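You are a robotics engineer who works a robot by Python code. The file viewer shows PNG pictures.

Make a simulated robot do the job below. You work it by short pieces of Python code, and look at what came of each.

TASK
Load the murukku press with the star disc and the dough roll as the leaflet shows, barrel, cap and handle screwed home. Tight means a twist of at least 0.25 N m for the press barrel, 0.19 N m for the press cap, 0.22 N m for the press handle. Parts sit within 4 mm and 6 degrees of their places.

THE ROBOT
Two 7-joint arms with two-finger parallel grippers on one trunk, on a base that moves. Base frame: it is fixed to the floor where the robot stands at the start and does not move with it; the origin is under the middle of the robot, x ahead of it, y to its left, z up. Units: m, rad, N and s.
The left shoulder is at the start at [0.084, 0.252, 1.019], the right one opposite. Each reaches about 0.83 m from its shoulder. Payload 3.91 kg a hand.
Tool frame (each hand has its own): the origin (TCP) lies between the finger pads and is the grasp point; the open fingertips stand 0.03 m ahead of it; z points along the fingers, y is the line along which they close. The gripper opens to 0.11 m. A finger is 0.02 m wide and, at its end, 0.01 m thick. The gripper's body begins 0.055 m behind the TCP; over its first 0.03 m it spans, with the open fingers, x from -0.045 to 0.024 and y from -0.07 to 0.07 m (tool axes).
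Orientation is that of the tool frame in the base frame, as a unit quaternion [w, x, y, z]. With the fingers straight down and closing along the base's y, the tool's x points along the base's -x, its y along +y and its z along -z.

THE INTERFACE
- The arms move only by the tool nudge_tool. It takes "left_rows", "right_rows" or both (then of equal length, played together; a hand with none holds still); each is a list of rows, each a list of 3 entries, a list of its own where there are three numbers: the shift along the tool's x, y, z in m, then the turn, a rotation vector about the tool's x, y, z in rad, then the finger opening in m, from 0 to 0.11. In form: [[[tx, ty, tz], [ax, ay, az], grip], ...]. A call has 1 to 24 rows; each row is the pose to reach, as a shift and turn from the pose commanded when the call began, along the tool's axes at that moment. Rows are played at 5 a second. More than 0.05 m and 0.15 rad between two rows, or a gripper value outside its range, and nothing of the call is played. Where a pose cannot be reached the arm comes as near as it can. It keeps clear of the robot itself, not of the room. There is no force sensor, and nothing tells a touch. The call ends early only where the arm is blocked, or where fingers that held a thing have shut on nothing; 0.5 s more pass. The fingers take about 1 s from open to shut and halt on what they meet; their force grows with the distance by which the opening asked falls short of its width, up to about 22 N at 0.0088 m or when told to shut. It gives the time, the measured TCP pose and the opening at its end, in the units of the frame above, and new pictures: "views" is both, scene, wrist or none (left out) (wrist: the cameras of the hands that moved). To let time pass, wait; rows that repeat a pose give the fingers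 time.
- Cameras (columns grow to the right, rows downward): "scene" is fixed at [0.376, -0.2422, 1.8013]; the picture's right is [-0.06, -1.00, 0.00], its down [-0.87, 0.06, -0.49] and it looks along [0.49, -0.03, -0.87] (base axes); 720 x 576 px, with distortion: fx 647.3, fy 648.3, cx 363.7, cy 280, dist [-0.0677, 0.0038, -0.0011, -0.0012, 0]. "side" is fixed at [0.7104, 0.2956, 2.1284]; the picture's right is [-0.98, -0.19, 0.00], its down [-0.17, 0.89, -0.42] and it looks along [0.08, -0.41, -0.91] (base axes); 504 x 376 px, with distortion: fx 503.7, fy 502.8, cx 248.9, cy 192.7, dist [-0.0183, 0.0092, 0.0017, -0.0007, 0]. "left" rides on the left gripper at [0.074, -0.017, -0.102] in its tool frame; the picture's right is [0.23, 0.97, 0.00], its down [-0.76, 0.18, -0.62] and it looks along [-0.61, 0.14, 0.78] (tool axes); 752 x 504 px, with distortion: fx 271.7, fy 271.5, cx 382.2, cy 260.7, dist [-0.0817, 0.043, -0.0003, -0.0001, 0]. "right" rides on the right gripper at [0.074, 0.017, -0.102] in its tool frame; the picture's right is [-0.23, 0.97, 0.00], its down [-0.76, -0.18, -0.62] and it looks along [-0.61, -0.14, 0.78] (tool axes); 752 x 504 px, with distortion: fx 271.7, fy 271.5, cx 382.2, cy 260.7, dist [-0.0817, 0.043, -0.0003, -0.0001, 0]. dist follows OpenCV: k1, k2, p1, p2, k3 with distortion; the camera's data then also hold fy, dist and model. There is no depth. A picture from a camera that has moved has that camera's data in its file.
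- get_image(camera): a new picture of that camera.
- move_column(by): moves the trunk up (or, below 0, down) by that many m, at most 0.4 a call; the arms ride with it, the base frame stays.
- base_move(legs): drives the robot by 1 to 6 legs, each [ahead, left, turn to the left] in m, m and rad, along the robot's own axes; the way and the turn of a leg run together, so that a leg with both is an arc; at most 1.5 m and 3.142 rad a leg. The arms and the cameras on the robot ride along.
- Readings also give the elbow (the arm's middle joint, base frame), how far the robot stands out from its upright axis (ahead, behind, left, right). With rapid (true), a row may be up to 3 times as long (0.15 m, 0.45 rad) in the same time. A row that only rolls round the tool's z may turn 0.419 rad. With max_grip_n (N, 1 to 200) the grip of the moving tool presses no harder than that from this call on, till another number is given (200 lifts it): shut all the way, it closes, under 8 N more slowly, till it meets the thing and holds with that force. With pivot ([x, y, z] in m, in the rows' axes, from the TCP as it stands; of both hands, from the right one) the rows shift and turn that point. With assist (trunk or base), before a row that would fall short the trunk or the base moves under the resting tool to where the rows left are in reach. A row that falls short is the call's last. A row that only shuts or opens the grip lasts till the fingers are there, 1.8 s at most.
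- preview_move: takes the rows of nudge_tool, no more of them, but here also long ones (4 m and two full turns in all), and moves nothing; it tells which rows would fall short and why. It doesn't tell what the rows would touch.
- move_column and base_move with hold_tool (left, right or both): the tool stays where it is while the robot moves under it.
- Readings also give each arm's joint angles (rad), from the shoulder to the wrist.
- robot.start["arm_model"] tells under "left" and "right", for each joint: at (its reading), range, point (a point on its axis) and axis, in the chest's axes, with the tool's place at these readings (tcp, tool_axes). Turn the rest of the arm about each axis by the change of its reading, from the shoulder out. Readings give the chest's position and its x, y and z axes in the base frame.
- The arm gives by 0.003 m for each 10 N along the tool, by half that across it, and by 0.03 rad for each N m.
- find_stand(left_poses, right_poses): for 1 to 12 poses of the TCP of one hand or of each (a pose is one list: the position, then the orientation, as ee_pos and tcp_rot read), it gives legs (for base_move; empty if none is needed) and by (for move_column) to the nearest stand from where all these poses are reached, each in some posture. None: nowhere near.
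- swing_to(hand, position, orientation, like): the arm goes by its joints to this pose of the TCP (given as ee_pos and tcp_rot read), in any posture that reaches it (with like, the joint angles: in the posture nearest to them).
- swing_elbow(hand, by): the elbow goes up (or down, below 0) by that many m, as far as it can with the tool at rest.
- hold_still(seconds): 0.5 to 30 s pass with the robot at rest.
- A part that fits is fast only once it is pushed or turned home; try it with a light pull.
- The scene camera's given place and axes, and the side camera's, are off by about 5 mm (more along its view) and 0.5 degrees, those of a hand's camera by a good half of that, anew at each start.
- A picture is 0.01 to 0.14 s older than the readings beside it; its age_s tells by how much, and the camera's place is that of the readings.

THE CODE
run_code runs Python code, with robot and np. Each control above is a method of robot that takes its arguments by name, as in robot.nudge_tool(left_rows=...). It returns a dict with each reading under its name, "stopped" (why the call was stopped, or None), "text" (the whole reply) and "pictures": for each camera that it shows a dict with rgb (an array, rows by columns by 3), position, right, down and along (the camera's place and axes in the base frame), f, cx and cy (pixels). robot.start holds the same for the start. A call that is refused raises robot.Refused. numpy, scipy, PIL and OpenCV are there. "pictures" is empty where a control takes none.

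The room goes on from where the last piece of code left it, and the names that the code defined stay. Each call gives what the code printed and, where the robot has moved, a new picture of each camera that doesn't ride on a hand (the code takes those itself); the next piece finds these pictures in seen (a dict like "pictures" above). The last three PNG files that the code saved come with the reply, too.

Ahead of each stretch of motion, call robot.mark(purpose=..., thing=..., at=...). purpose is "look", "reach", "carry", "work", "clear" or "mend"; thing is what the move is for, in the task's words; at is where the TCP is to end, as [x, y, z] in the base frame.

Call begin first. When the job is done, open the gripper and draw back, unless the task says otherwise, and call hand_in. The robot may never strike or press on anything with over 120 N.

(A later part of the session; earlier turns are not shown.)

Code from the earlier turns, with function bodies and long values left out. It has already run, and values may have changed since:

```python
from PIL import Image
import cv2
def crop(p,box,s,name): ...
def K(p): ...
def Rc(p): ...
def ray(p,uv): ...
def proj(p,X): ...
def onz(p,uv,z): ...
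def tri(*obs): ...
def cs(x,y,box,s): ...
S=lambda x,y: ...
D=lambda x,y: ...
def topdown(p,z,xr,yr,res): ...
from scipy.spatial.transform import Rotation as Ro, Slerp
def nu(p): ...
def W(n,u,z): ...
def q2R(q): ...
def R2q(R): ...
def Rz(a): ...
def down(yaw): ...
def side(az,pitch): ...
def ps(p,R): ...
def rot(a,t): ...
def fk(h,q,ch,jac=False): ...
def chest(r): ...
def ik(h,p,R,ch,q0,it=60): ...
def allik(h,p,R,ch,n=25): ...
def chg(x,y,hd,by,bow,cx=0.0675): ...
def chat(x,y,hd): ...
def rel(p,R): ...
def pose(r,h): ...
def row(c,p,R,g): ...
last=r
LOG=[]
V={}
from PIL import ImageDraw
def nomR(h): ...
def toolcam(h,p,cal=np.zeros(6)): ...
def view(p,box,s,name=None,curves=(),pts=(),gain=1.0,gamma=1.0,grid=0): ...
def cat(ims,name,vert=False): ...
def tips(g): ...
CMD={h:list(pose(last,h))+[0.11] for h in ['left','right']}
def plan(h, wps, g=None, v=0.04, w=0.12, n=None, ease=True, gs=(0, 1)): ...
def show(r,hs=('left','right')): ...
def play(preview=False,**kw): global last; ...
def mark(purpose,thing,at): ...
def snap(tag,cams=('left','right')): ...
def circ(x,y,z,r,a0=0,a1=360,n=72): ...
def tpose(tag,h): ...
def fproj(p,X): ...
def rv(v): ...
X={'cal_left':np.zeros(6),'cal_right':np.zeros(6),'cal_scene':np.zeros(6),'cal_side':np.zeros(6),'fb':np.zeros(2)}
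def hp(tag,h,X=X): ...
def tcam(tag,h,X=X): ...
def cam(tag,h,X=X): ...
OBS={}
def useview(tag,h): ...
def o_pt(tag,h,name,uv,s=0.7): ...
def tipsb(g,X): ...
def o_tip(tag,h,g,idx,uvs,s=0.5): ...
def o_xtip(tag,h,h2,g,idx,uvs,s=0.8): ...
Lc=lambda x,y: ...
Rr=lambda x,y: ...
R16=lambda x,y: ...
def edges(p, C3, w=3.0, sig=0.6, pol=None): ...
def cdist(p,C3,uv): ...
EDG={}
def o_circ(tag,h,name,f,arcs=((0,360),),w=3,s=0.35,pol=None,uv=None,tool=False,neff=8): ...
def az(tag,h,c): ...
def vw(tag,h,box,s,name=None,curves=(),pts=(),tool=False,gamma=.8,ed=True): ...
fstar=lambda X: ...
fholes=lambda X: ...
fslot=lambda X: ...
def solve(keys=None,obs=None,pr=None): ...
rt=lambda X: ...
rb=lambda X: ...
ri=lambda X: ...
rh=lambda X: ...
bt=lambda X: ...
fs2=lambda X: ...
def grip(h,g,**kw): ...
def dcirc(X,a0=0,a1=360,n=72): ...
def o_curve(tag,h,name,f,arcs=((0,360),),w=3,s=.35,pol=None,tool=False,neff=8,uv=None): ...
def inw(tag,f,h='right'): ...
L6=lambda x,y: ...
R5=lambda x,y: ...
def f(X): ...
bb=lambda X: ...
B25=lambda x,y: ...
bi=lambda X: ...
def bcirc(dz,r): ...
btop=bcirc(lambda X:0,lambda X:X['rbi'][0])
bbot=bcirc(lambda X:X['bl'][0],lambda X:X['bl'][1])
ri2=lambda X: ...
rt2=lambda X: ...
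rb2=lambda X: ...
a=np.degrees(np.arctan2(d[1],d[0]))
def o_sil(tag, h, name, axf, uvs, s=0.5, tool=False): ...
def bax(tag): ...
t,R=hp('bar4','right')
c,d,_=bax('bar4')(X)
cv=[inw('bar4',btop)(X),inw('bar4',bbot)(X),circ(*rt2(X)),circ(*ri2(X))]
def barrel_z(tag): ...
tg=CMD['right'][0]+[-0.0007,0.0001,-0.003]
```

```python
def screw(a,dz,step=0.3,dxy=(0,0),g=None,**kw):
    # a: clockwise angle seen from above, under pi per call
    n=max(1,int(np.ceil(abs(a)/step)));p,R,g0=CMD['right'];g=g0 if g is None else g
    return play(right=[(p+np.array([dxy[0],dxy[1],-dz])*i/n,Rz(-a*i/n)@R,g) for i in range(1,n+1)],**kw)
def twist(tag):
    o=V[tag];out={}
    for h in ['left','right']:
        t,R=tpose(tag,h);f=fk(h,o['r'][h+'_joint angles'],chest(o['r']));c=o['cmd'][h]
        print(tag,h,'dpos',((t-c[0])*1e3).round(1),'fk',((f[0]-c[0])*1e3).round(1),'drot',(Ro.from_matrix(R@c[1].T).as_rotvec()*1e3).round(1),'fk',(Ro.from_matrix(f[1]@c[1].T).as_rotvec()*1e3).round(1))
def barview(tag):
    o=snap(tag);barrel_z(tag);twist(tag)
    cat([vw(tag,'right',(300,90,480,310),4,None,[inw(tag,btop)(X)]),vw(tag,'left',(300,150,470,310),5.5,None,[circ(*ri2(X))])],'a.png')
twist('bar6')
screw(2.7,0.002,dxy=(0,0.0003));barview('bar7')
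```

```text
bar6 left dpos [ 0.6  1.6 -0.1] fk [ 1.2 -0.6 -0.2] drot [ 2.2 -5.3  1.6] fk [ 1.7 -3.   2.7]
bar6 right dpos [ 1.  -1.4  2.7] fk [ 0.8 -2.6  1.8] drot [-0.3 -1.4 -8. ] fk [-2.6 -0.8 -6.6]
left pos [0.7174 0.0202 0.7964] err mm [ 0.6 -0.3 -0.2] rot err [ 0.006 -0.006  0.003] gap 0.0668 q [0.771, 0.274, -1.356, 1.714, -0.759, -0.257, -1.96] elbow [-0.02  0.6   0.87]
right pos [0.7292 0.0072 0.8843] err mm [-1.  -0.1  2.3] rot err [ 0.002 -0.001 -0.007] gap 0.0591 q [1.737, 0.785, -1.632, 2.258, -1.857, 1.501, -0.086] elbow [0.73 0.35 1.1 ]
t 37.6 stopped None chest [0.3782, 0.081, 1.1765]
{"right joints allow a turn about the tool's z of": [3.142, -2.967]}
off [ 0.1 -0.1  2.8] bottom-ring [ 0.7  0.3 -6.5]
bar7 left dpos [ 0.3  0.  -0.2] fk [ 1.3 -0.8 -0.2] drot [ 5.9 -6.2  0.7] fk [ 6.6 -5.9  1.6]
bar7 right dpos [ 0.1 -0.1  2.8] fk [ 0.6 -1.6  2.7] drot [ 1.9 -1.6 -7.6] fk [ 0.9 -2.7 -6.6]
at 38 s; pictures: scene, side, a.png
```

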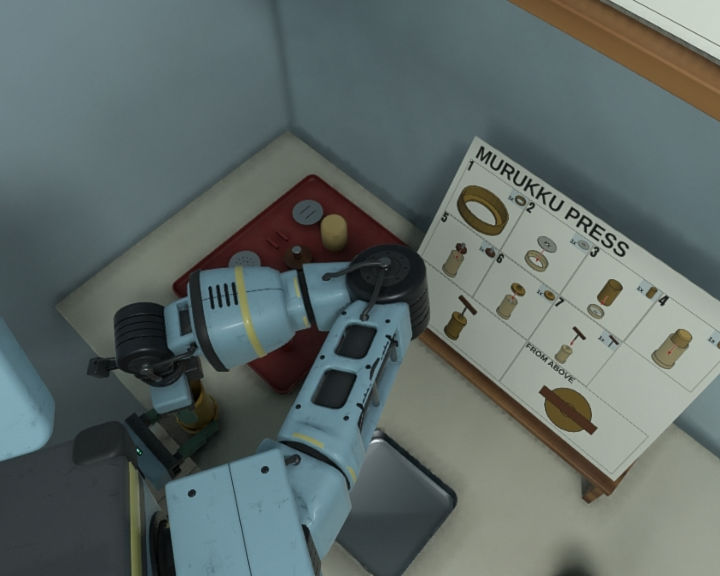

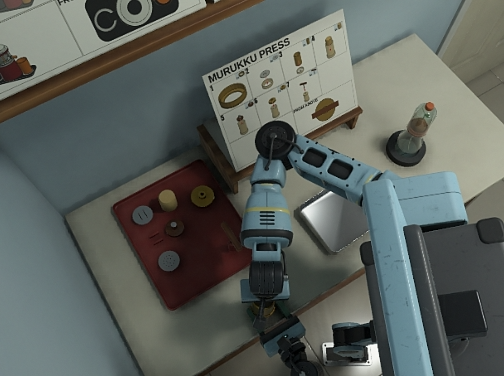

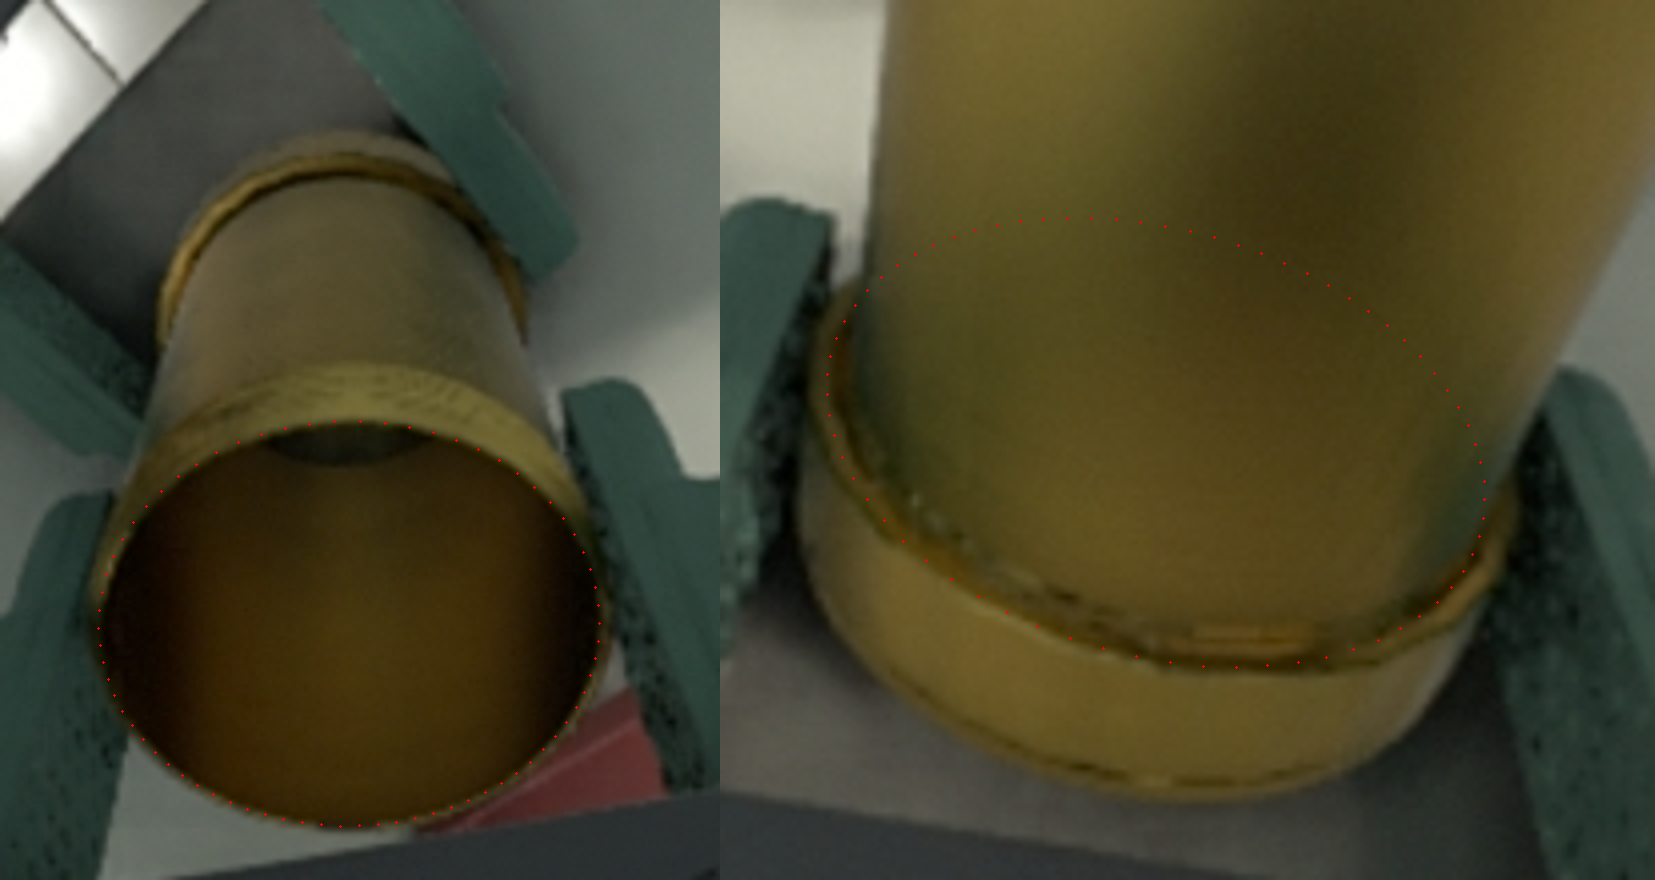

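```python
def lag(h='right'):
    return Ro.from_matrix(pose(last,h)[1]@CMD[h][1].T).as_rotvec()[2]
screw(1.8,0.0008);barview('bar8')
if lag()<0.0:
    screw(1.1,0.0005,step=0.28);barview('bar9')
```

```text
left pos [0.7169 0.0204 0.7964] err mm [ 0.1 -0.1 -0.2] rot err [ 0.003 -0.005 -0.003] gap 0.0668 q [0.768, 0.274, -1.354, 1.714, -0.759, -0.253, -1.958] elbow [-0.02  0.6   0.86]
right pos [0.7313 0.0068 0.884 ] err mm [ 1.1 -0.5  2.8] rot err [ 0.    -0.002 -0.004] gap 0.0591 q [1.578, 0.784, -1.461, 2.255, -1.904, 1.611, 1.672] elbow [0.73 0.35 1.07]
t 39.5 stopped None chest [0.3779, 0.0808, 1.177]
{"right joints allow a turn about the tool's z of": [1.396, -4.712]}
off [ 1.8 -0.8  3.1] bottom-ring [ 1.1 -0.4 -6.9]
bar8 left dpos [-0.2  0.2 -0.3] fk [ 0.7 -1.1  0.5] drot [ 4.  -4.6 -2.7] fk [ 2.9 -4.  -0. ]
bar8 right dpos [ 1.8 -0.8  3.1] fk [ 1.  -2.4  2.8] drot [ 0.5 -0.7 -4. ] fk [ 0.5 -1.5 -4.6]
left pos [0.7163 0.0211 0.7965] err mm [-0.5  0.6 -0.1] rot err [ 0.003 -0.005 -0.003] gap 0.0668 q [0.761, 0.274, -1.349, 1.712, -0.766, -0.248, -1.957] elbow [-0.02  0.6   0.86]
right pos [0.7296 0.0058 0.885 ] err mm [-0.6 -1.5  4.3] rot err [-0.005 -0.004 -0.002] gap 0.0591 q [1.489, 0.771, -1.365, 2.255, -1.936, 1.681, 2.751] elbow [0.72 0.34 1.05]
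t 40.7 stopped None chest [0.3764, 0.0816, 1.1778]
{"right joints allow a turn about the tool's z of": [0.349, -5.76]}
off [ 0.8 -1.5  4.4] bottom-ring [ 0.4 -0.7 -6.2]
bar9 left dpos [-0.9  0.5  0. ] fk [-1.3  0.1  0.3] drot [ 2.6 -4.4 -1.6] fk [ 2.8 -5.   0.5]
bar9 right dpos [ 0.8 -1.5  4.4] fk [-0.7 -1.9  3.7] drot [-3.7 -4.  -2.9] fk [-5.1 -4.6 -4. ]
at 41 s; pictures: scene, side, a.png
```

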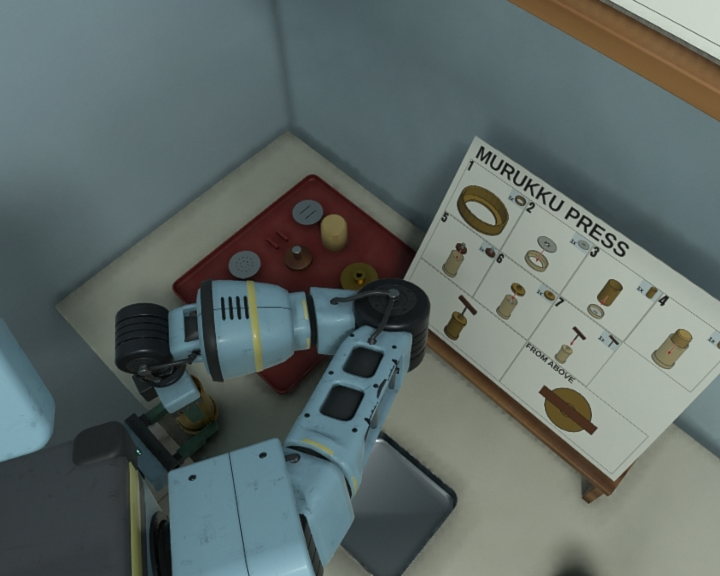

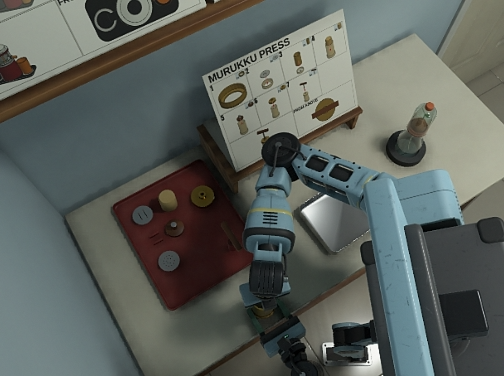

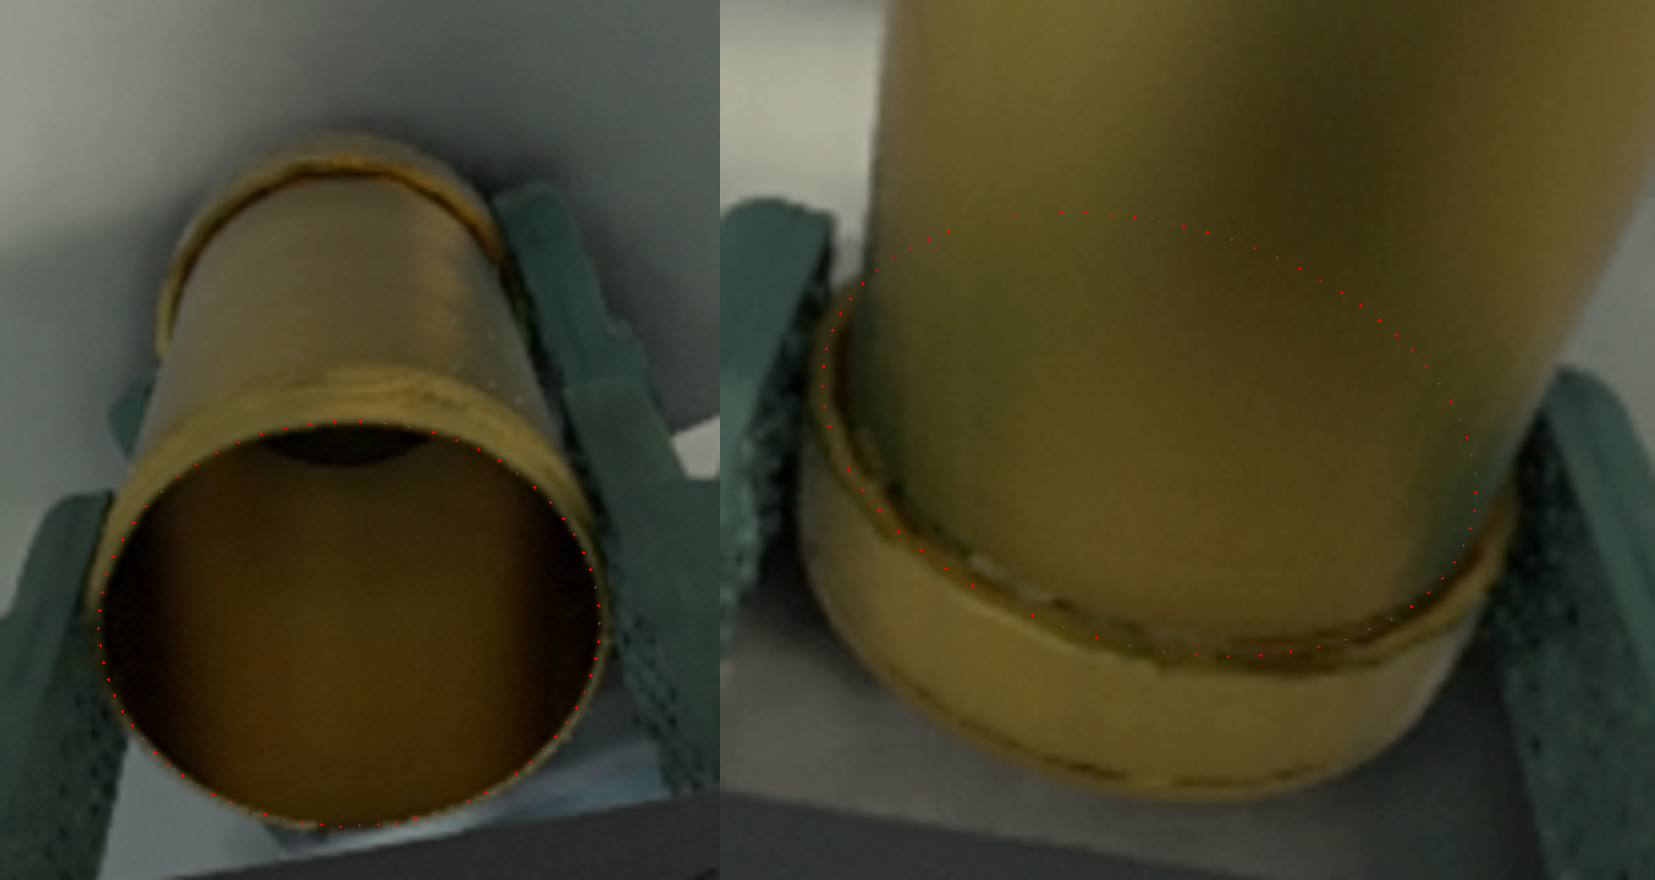

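```python
tags=['bar6','bar7','bar8','bar9']
cat([cat([vw(t,'left',(310,215,450,305),5.5,gamma=.6) for t in tags[i:i+2]],None) for i in (0,2)],'a.png',True)
cat([cat([vw(t,'right',(315,115,460,305),4,gamma=.6) for t in tags[i:i+2]],None) for i in (0,2)],'b.png',True)
cat([cat([vw(t,'left',(0,0,752,330),1,gamma=.7) for t in tags[i:i+2]],None) for i in (0,2)],'c.png',True)
```

```text
at 41 s; pictures: a.png, b.png, c.png
```

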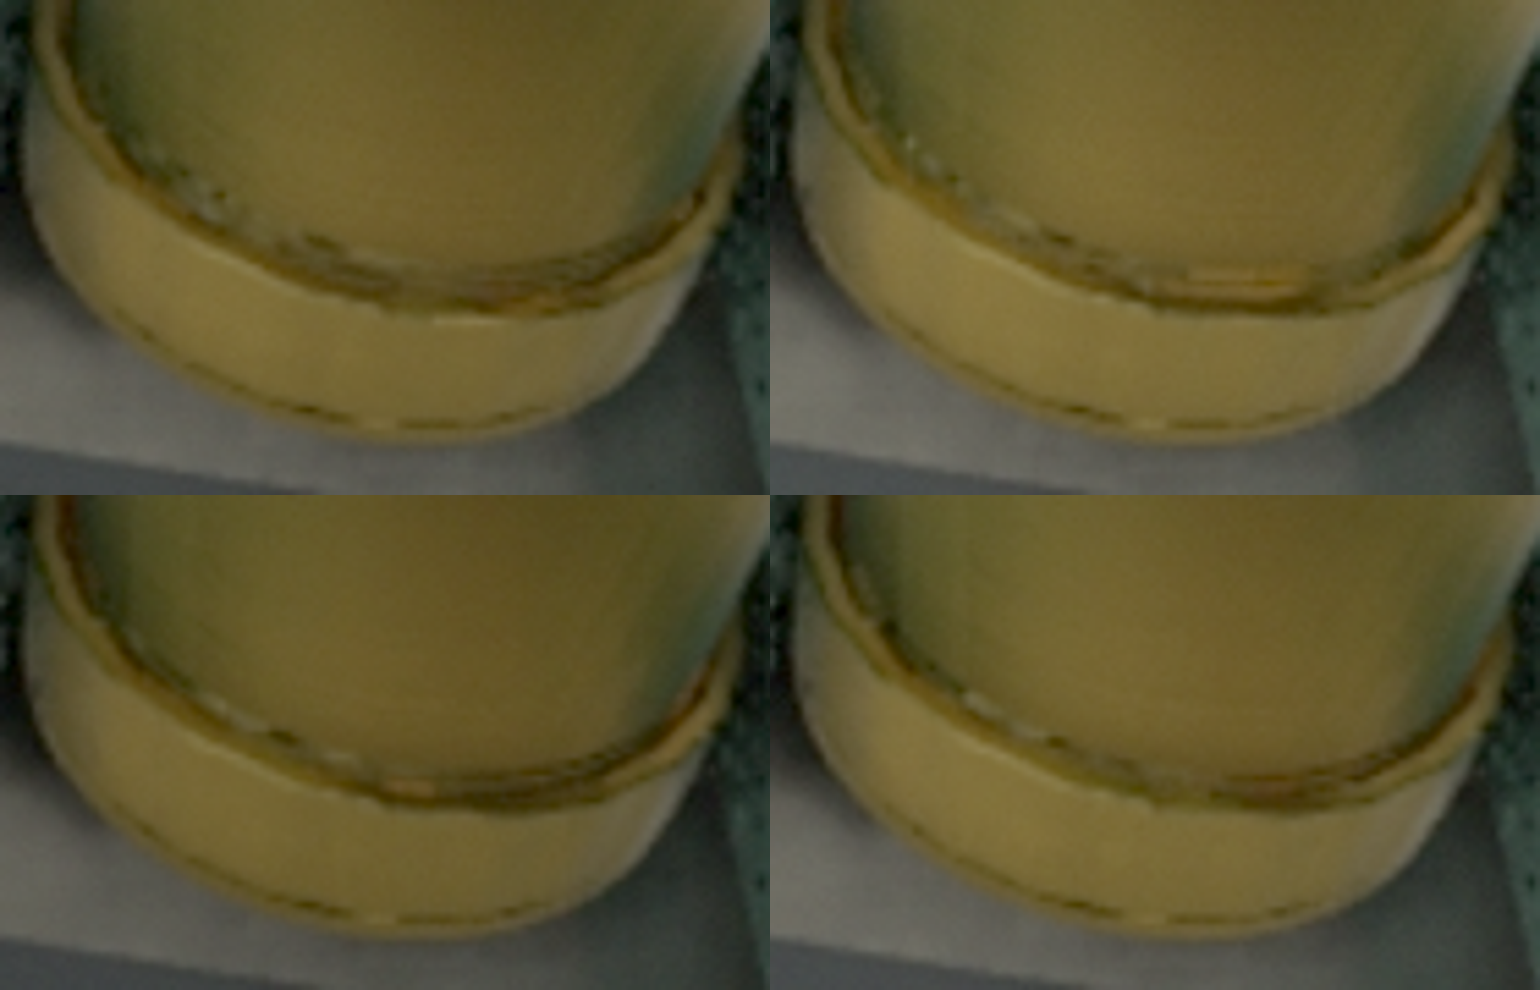

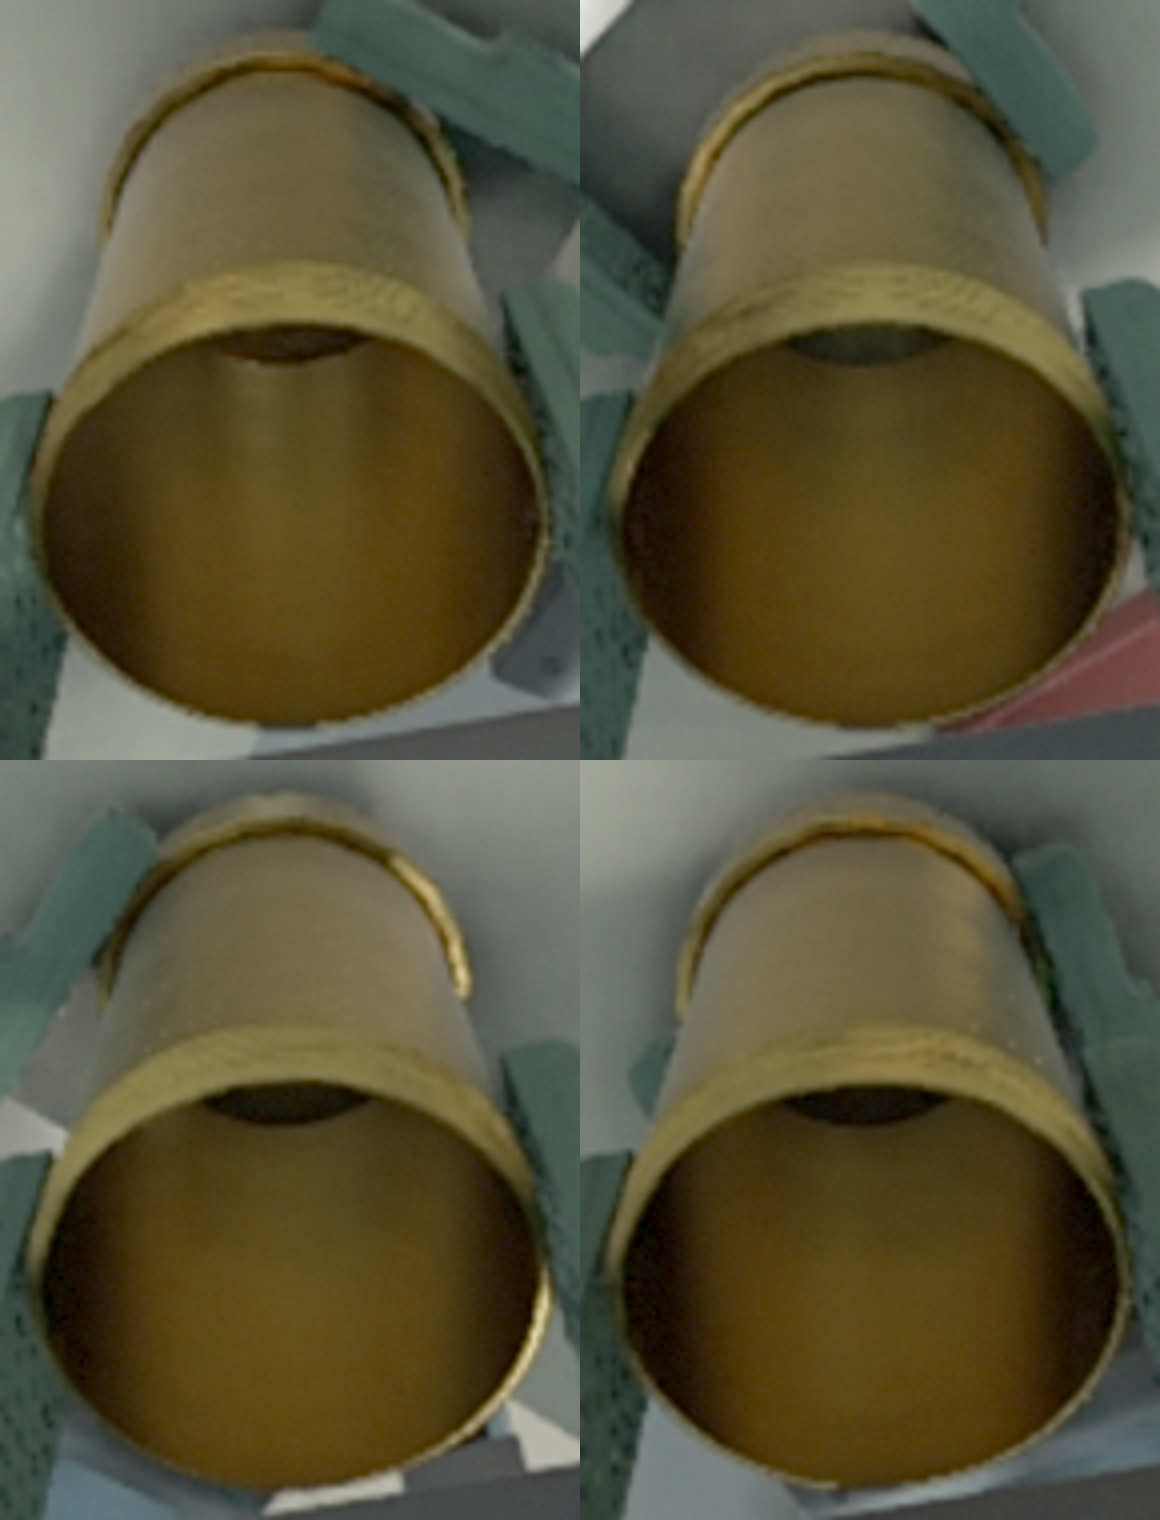

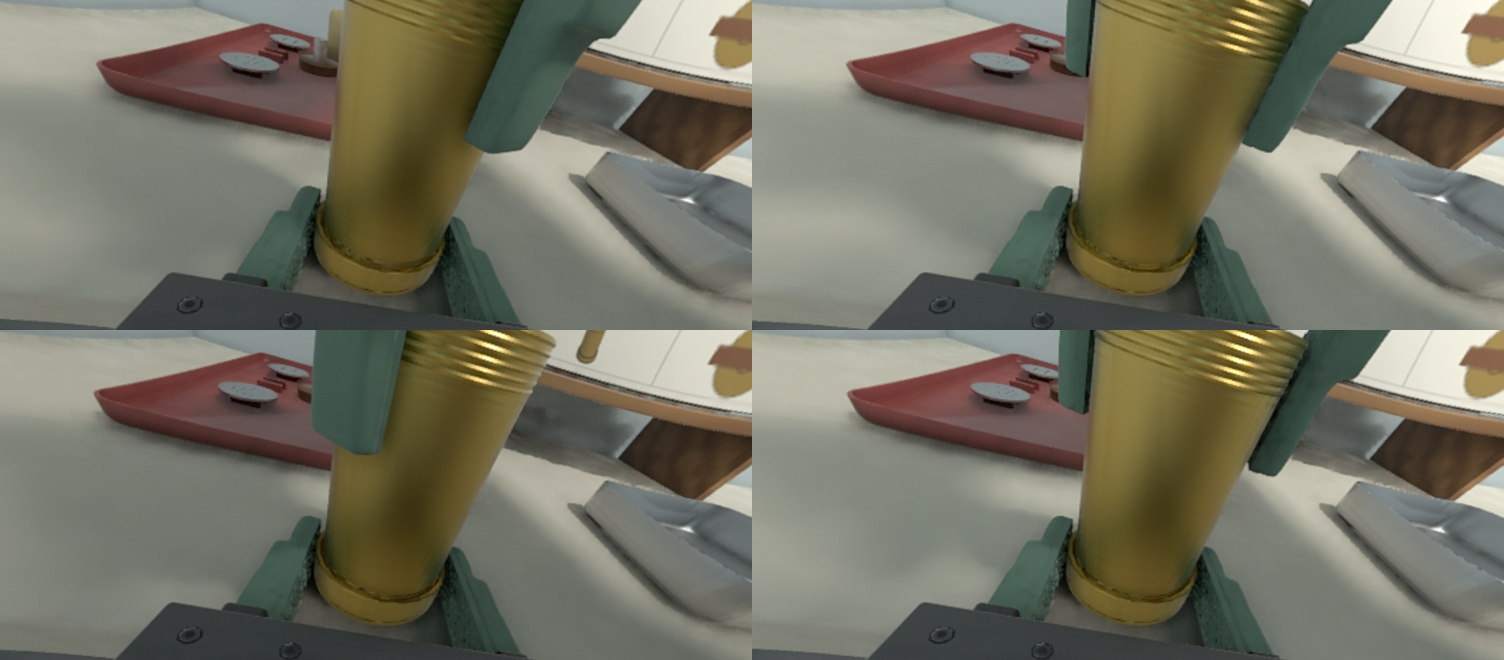

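```python
pL=cam('bar4','left')
def unwrap(tag,r=0.0302,z0=0.858,z1=0.893,a0=-70,a1=70,pz=20000,pa=2.0):
    a=np.radians(az('bar4','left',X['rg2'])+np.arange(a0,a1,1/pa));z=np.arange(z1,z0,-1/pz);A,Zz=np.meshgrid(a,z)
    Q=np.stack([X['rg2'][0]+r*np.cos(A),X['rg2'][1]+r*np.sin(A),Zz],-1).reshape(-1,3);uv=fproj(pL,Q).reshape(A.shape+(2,)).astype(np.float32)
    im=Image.fromarray(cv2.remap(np.asarray(V[tag]['left']['rgb']),uv[...,0],uv[...,1],cv2.INTER_CUBIC));d=ImageDraw.Draw(im)
    for zz in np.arange(np.ceil(z0*200)/200,z1,0.005): y=(z1-zz)*pz;d.line([0,y,8,y],fill='red');d.text((10,y-5),'%.3f'%zz,fill='white')
    d.text((100,2),tag,fill='white');return im
cat([unwrap(t) for t in ['bar5','bar6','bar7','bar8','bar9']],'a.png')
```

```text
at 41 s; pictures: a.png
```

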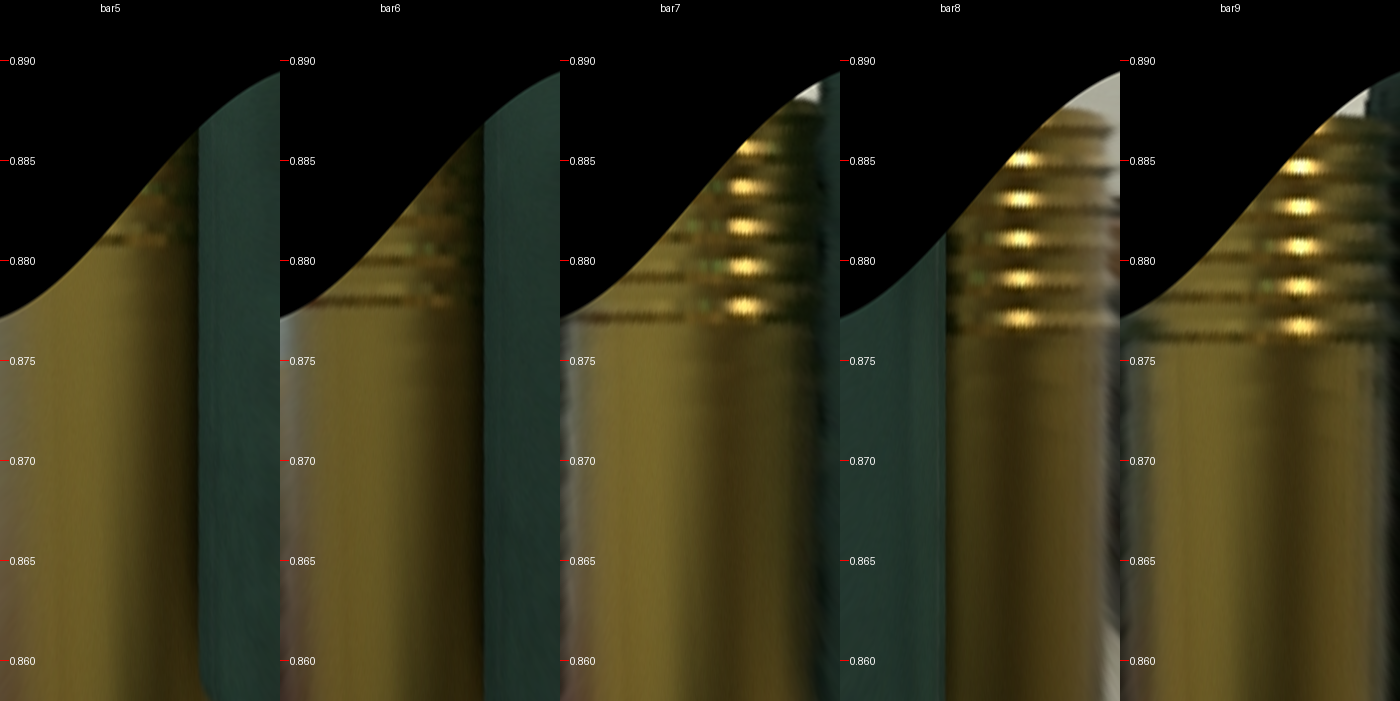

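```python
def mkrows(h,path):
    out=[];prev=np.zeros(3)
    for a in path:
        r_=row(CMD[h],*a);v=np.array(r_[1]);n=np.linalg.norm(v)
        if n>1e-6:
            v2=v*(1-2*np.pi/n)
            if np.linalg.norm(v2-prev)<np.linalg.norm(v-prev): v=v2
        r_[1]=[float(x) for x in v];prev=v;out.append(r_)
    return out
def play(preview=False,quiet=False,**kw):
    global last
    paths={h:kw.pop(h) for h in ['left','right'] if h in kw}
    n=max(len(p) for p in paths.values())
    for h in paths: paths[h]=paths[h]+[paths[h][-1]]*(n-len(paths[h]))
    rows={h+'_rows':mkrows(h,paths[h]) for h in paths}
    pv=robot.preview_move(**rows)['text']
    if preview or 'every row is in reach' not in pv: print('PREVIEW',n,pv)
    if preview: return
    assert 'every row is in reach' in pv
    r=robot.nudge_tool(**rows,**kw);last=r
    for h in paths: CMD[h]=list(paths[h][-1])
    LOG.append((r,{h:list(CMD[h]) for h in CMD}))
    if not quiet: show(r,list(paths))
    assert not r['stopped'],r['text']
    return r
def unwind(a,gopen,dz=0):
    p,R,_=CMD['right'];n=int(np.ceil(a/0.41));p=p+[0,0,dz]
    return play(right=[(p,R,gopen)]+[(p,Rz(a*i/n)@R,gopen) for i in range(1,n+1)])
mark('work','press barrel',CMD['right'][0])
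grip('right',0.072,quiet=True)
p,R,_=CMD['right'];play(right=[(p+[0,0,0.0015*i/14],Rz(5.6*i/14)@R,0.072) for i in range(1,15)])
o=snap('bar10');twist('bar10');useview('bar10','right')
X['bh2']=X['bh'].copy()
vw('bar10','right',(280,90,500,320),4,'b.png',[btop(X)],tool=True)
f2=lambda X:(*X['bh2'][:3],X['rbi'][0])
o_circ('bar10','right','btop',f2,tool=True,w=5,pol=[1,1,0]);solve(['bh2'],[('bar10','right','btop')])
cat([unwrap(t) for t in ['bar9','bar10']],'a.png')
```

```text
right pos [0.7291 0.0064 0.8842] err mm [-1.1 -0.9  2. ] rot err [ 0.001 -0.002 -0.001] gap 0.0727 q [1.918, 0.763, -1.84, 2.258, -1.81, 1.36, -2.754] elbow [0.73 0.37 1.14]
t 44.6 stopped None chest [0.3767, 0.0818, 1.1776]
{"right joints allow a turn about the tool's z of": [5.934, -0.175]}
bar10 left dpos [0.9 0.3 0.4] fk [-0.7  0.3  0.2] drot [ 3.1 -5.2  0.6] fk [ 3.5 -4.6  0.6]
bar10 right dpos [-0.8 -1.1  2.1] fk [-1.5 -1.1  2.1] drot [ 2.  -1.4  0.2] fk [ 1.1 -1.8 -0.3]
bh2 [ 0.0008 -0.001  -0.0037 -0.005  -0.0053] sd mm [ 0.2  0.1  0.3 30.  30. ]
bad {} cost 4.601258640579229
at 45 s; pictures: scene, side, b.png, a.png
```

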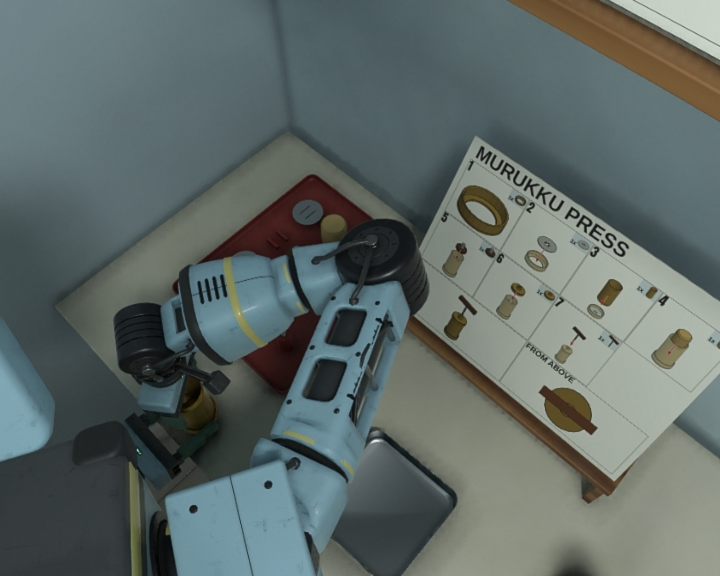

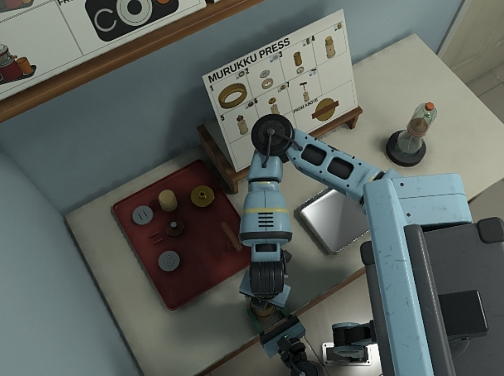

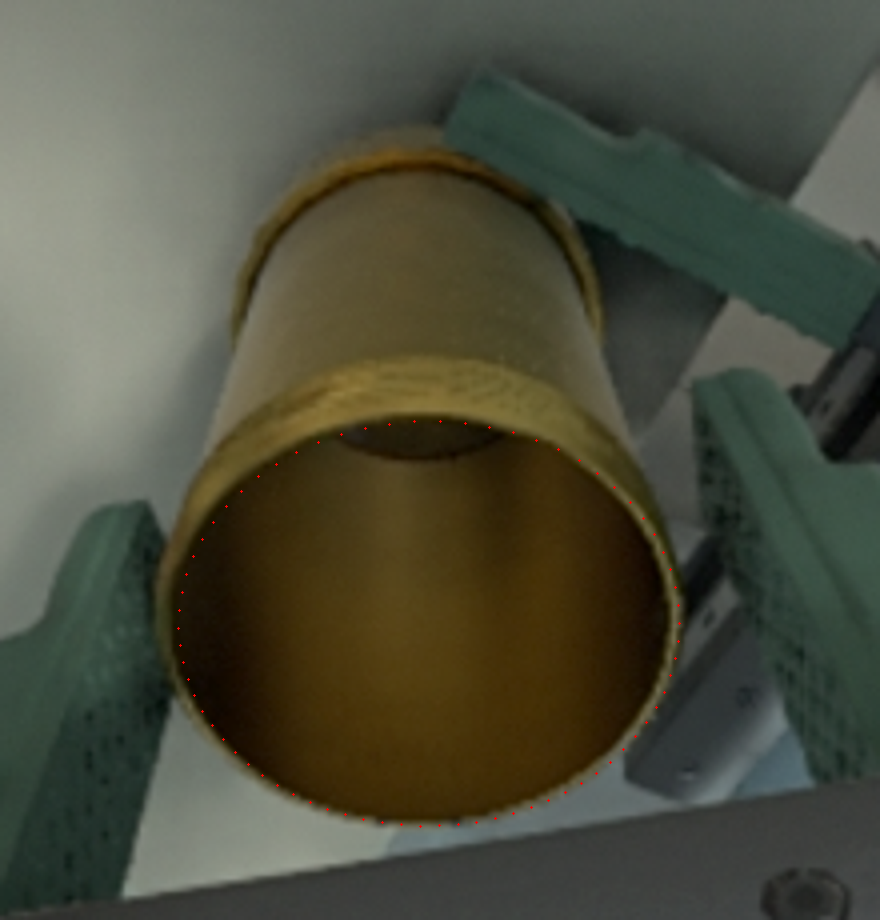

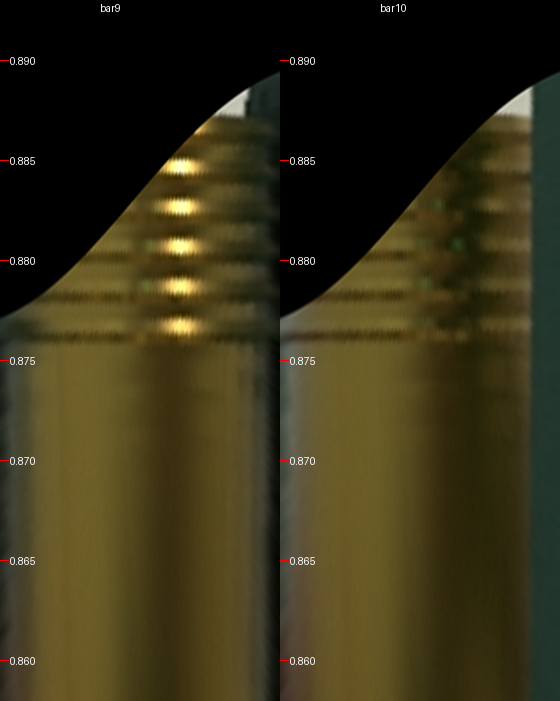

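```python
del OBS['bar10','right','btop']
p,R,_=CMD['right'];tg=p+R@np.array([0.0007,-0.0008,0])
play(right=[(tg,R,0.072),(tg,R,0.045)],quiet=True)
o=snap('bar11');twist('bar11');l0=lag();tags=['bar11']
for i,a in enumerate([1.2,1.2,1.2,1.0,1.0]):
    screw(a,a*0.00032,quiet=True);tag='bar12_%d'%i;snap(tag);twist(tag);tags.append(tag)
    if lag()>0.006: break
cat([unwrap(t) for t in tags],'a.png');print(last['right_joint angles'],last['right_finger_gap'])
```

```text
bar11 left dpos [0.7 0.2 0.4] fk [-0.7  0.1  0.3] drot [ 3.6 -4.  -0.2] fk [ 3.4 -3.1 -0.1]
bar11 right dpos [-0.7 -0.5  2.5] fk [-1.7 -1.   2.2] drot [ 1.6 -1.5 -0.9] fk [ 0.9 -1.8 -1.3]
bar12_0 left dpos [-0.1  0.4 -0.2] fk [ 0.8 -0.4  0.8] drot [ 3.7 -2.9  0.3] fk [ 3.6 -2.7  0.1]
bar12_0 right dpos [-1.  -1.1  2.5] fk [-0.8 -0.7  3. ] drot [ 1.1 -2.4 -1.2] fk [ 0.9 -3.2 -1.6]
bar12_1 left dpos [ 0.   0.4 -0.1] fk [ 1.7 -0.8  0.2] drot [ 5.1 -3.6 -0.3] fk [ 3.8 -3.8 -0.5]
bar12_1 right dpos [-0.  -0.2  2.7] fk [ 0.6 -0.8  1.4] drot [-1.2 -1.7 -2.5] fk [-0.4 -1.6 -2.3]
bar12_2 left dpos [-0.2  0.7 -0.3] fk [ 0.7  0.5 -0.2] drot [ 6.9 -6.3 -2. ] fk [ 7.7 -7.9  0.3]
bar12_2 right dpos [-0.2 -0.8  2.9] fk [-0.4 -0.8  1.8] drot [ 1.  -0.6 -2.4] fk [ 0.1  0.5 -4.5]
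bar12_3 left dpos [-0.1  0.2 -0.5] fk [-0.4 -0.1 -0.3] drot [ 3.6 -6.8 -0.7] fk [ 3.1 -5.1 -1.2]
bar12_3 right dpos [-0.4 -0.5  2.1] fk [-0.4 -0.4  2.1] drot [-0.1 -2.9 -3.9] fk [ 1.4 -3.  -4. ]
bar12_4 left dpos [-0.1  0.4 -0.5] fk [ 0.1  0.5 -0.8] drot [ 3.4 -4.4 -1.5] fk [ 4.  -3.4 -0.4]
bar12_4 right dpos [ 0.1 -0.8  2.5] fk [-0.6 -0.6  2.1] drot [ 0.4 -0.3 -4.4] fk [-0.5 -0.1 -3.1]
[1.482, 0.773, -1.361, 2.253, -1.937, 1.676, 2.745] 0.059
at 52 s; pictures: scene, side, a.png
```

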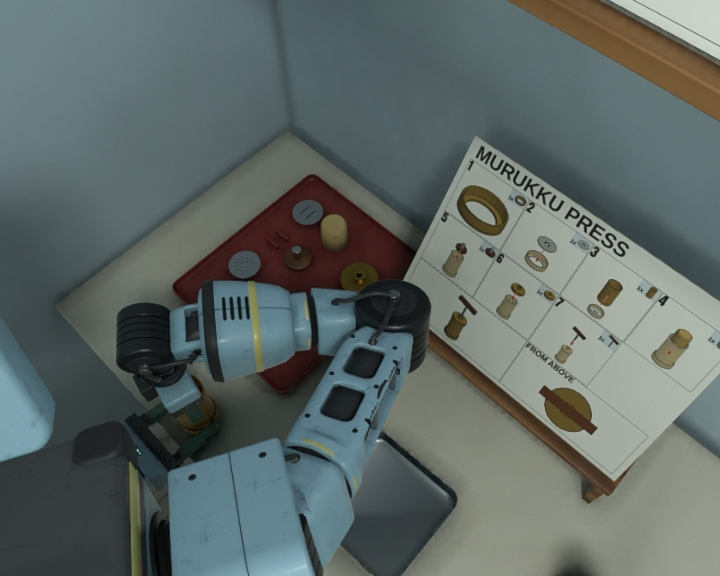

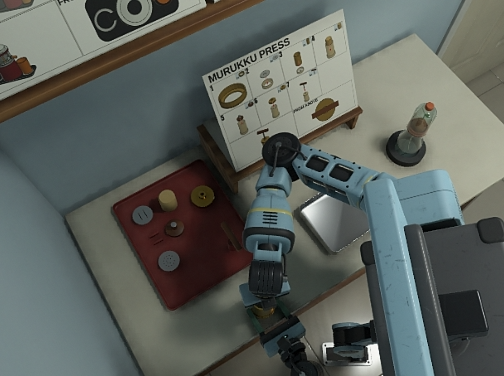

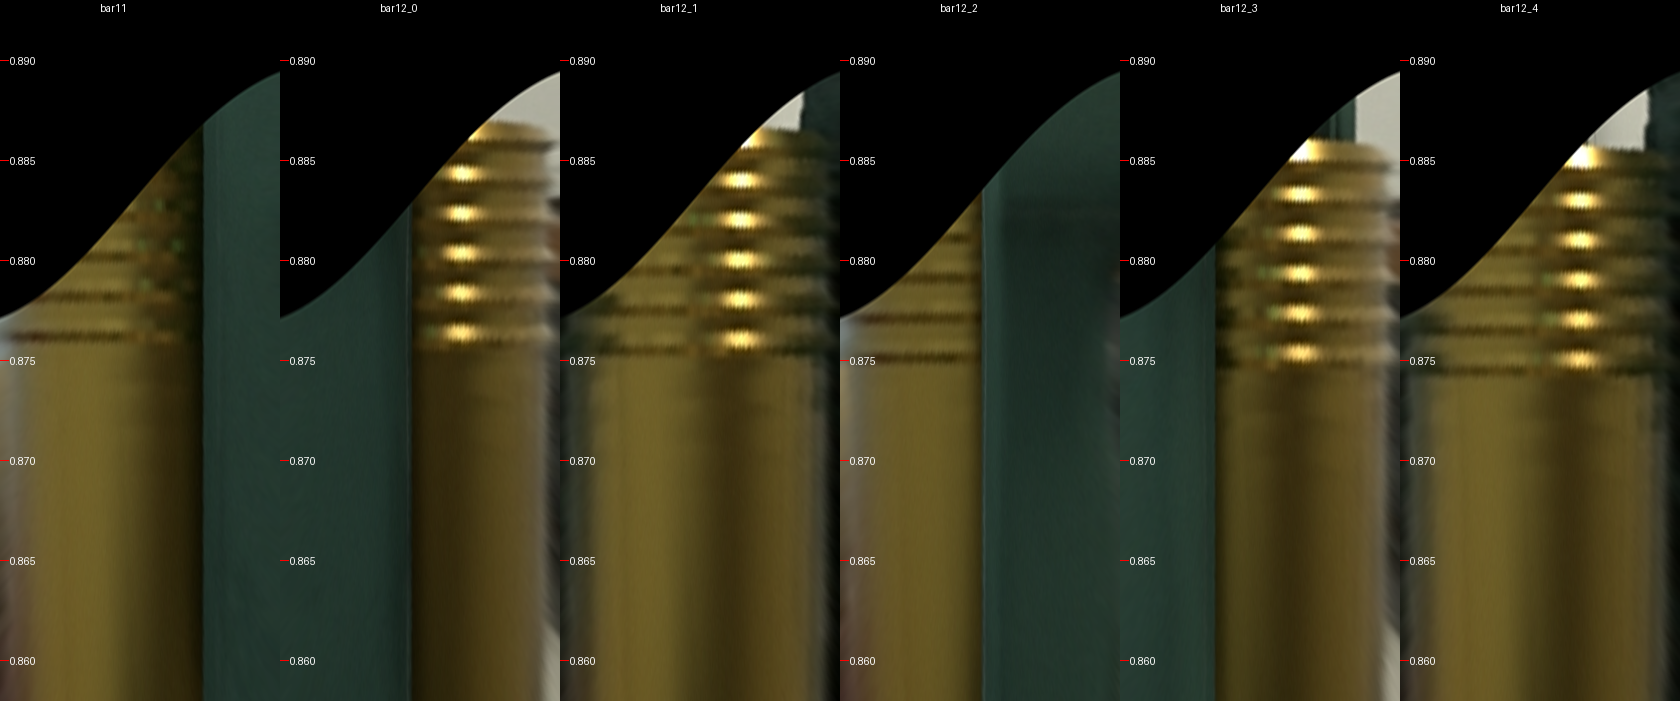

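```python
grip('right',0.072,quiet=True)
p,R,_=CMD['right'];play(right=[(p,Rz(5.6*i/14)@R,0.072) for i in range(1,15)]+[(p,Rz(5.6)@R,0.045)])
o=snap('bar13');twist('bar13');tags=['bar13']
for i,a in enumerate([1.5,0.9,0.9]):
    screw(a,a*0.00028,quiet=True);tag='bar14_%d'%i;snap(tag);twist(tag);tags.append(tag)
    if lag()>0.004: break
cat([unwrap(t) for t in tags],'a.png');print(last['right_joint angles'],last['right_finger_gap'])
```

```text
right pos [0.7309 0.0046 0.8821] err mm [ 0.  -1.9  1.7] rot err [-0.002 -0.001  0.002] gap 0.0592 q [1.909, 0.766, -1.84, 2.255, -1.817, 1.36, -2.761] elbow [0.73 0.37 1.14]
t 56.3 stopped None chest [0.3776, 0.0821, 1.1776]
{"right joints allow a turn about the tool's z of": [5.934, -0.175]}
bar13 left dpos [ 0.1  0.7 -0.5] fk [0.5 0.7 0.2] drot [ 4.9 -3.1  0.2] fk [ 3.5 -4.   1.6]
bar13 right dpos [-0.1 -1.5  2.2] fk [-0.9 -1.3  1. ] drot [ 0.  -0.9  2.1] fk [-0.5 -1.   2.3]
bar14_0 left dpos [0.  0.2 0.1] fk [ 0.2 -0.8 -0.6] drot [ 4.  -3.4 -6.1] fk [ 3.9 -2.9 -6. ]
bar14_0 right dpos [-0.1 -1.2  2.9] fk [-1.5 -0.8  0.9] drot [5.  1.6 3.5] fk [6.3 1.4 3. ]
bar14_1 left dpos [-1.   0.4  0.1] fk [-0.2  0.1 -0.1] drot [  0.7  -4.  -12.1] fk [ -0.1  -3.8 -11.4]
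bar14_1 right dpos [ 0.6 -1.   1.7] fk [-0.3 -1.2  1.1] drot [-4.3 -3.1  6.4] fk [-3.3 -2.7  6.1]
[1.756, 0.784, -1.67, 2.251, -1.859, 1.477, -0.398] 0.0593
at 59 s; pictures: scene, side, a.png
```

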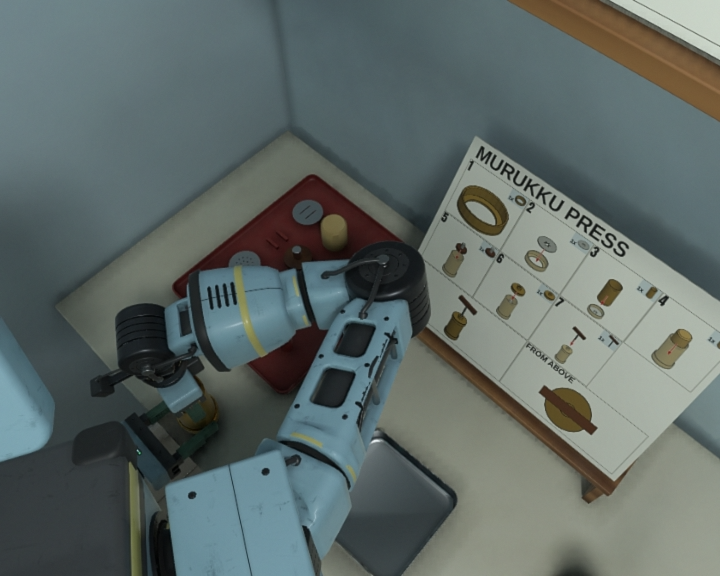

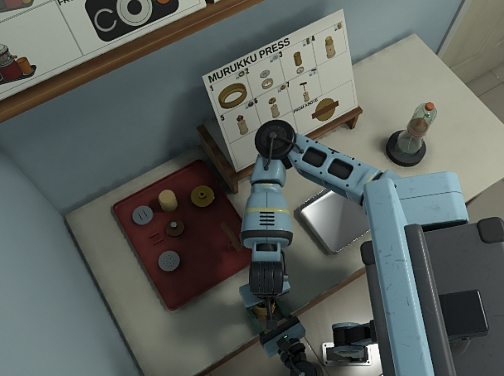

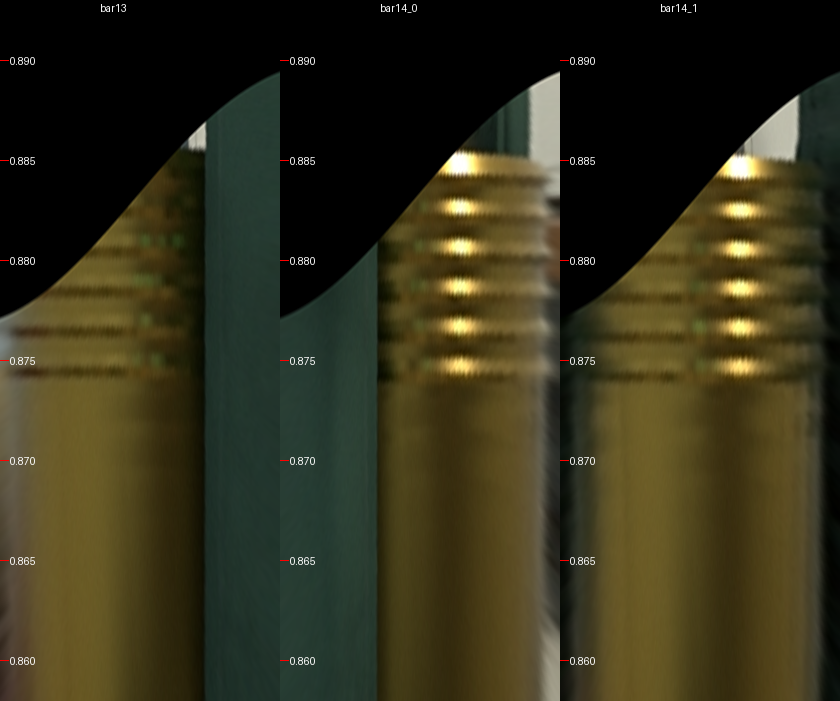

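```python
screw(0.24,0,step=0.08,max_grip_n=19,quiet=True);snap('bar15');twist('bar15')
mark('clear','press barrel',CMD['right'][0])
grip('right',0.076,quiet=True);snap('bar16');twist('bar16')
cat([unwrap(t) for t in ['bar14_1','bar15','bar16']],'a.png')
useview('bar16','right');useview('bar16','left')
X['pb']=np.array([0.7304,0.0065,0.885]);pbi=lambda X:(*X['pb'],X['rbi'][0])
o_circ('bar16','right','pbi',pbi,w=5,pol=[1,1,0]);solve(['pb'],[('bar16','right','pbi')])
# dough from the earlier views
X['rdo']=np.array([0.024]);dt=lambda X:(*X['doughtop'],X['rdo'][0]);db=lambda X:(*X['doughtop'][:2],0.784,X['rdo'][0])
cv=[circ(*dt(X)),circ(*db(X))]
cat([vw('start','scene',(305,200,365,265),8,None,cv),vw('start','side',(145,178,190,222),11,None,cv),vw('star1','right',(140,265,250,360),5,None,cv)],'b.png');print(X['doughtop'])
```

```text
bar15 left dpos [-1.   0.5 -0.1] fk [-0.3  0.3 -0.8] drot [  2.2  -1.3 -14.4] fk [  1.8  -1.9 -14.9]
bar15 right dpos [-0.8 -0.5  2.5] fk [-0.3 -0.4  0.7] drot [-1.4 -1.9 10.5] fk [-1.5 -3.4  8.3]
bar16 left dpos [ 0.4  1.3 -0.2] fk [ 1.6  1.8 -0.6] drot [ 1.3 -2.   4. ] fk [ 2.1 -2.6  5.4]
bar16 right dpos [-1.  -1.   1.8] fk [-1.  -1.1  1. ] drot [-1.2 -1.5 -0.1] fk [-1.2 -3.   0.2]
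pb [0.7313 0.0079 0.886 ] sd mm [0.1 0.2 0.3]
bad {} cost 10.0544691074996
[ 1.047  -0.2309  0.8476]
at 60 s; pictures: scene, side, a.png, b.png
```

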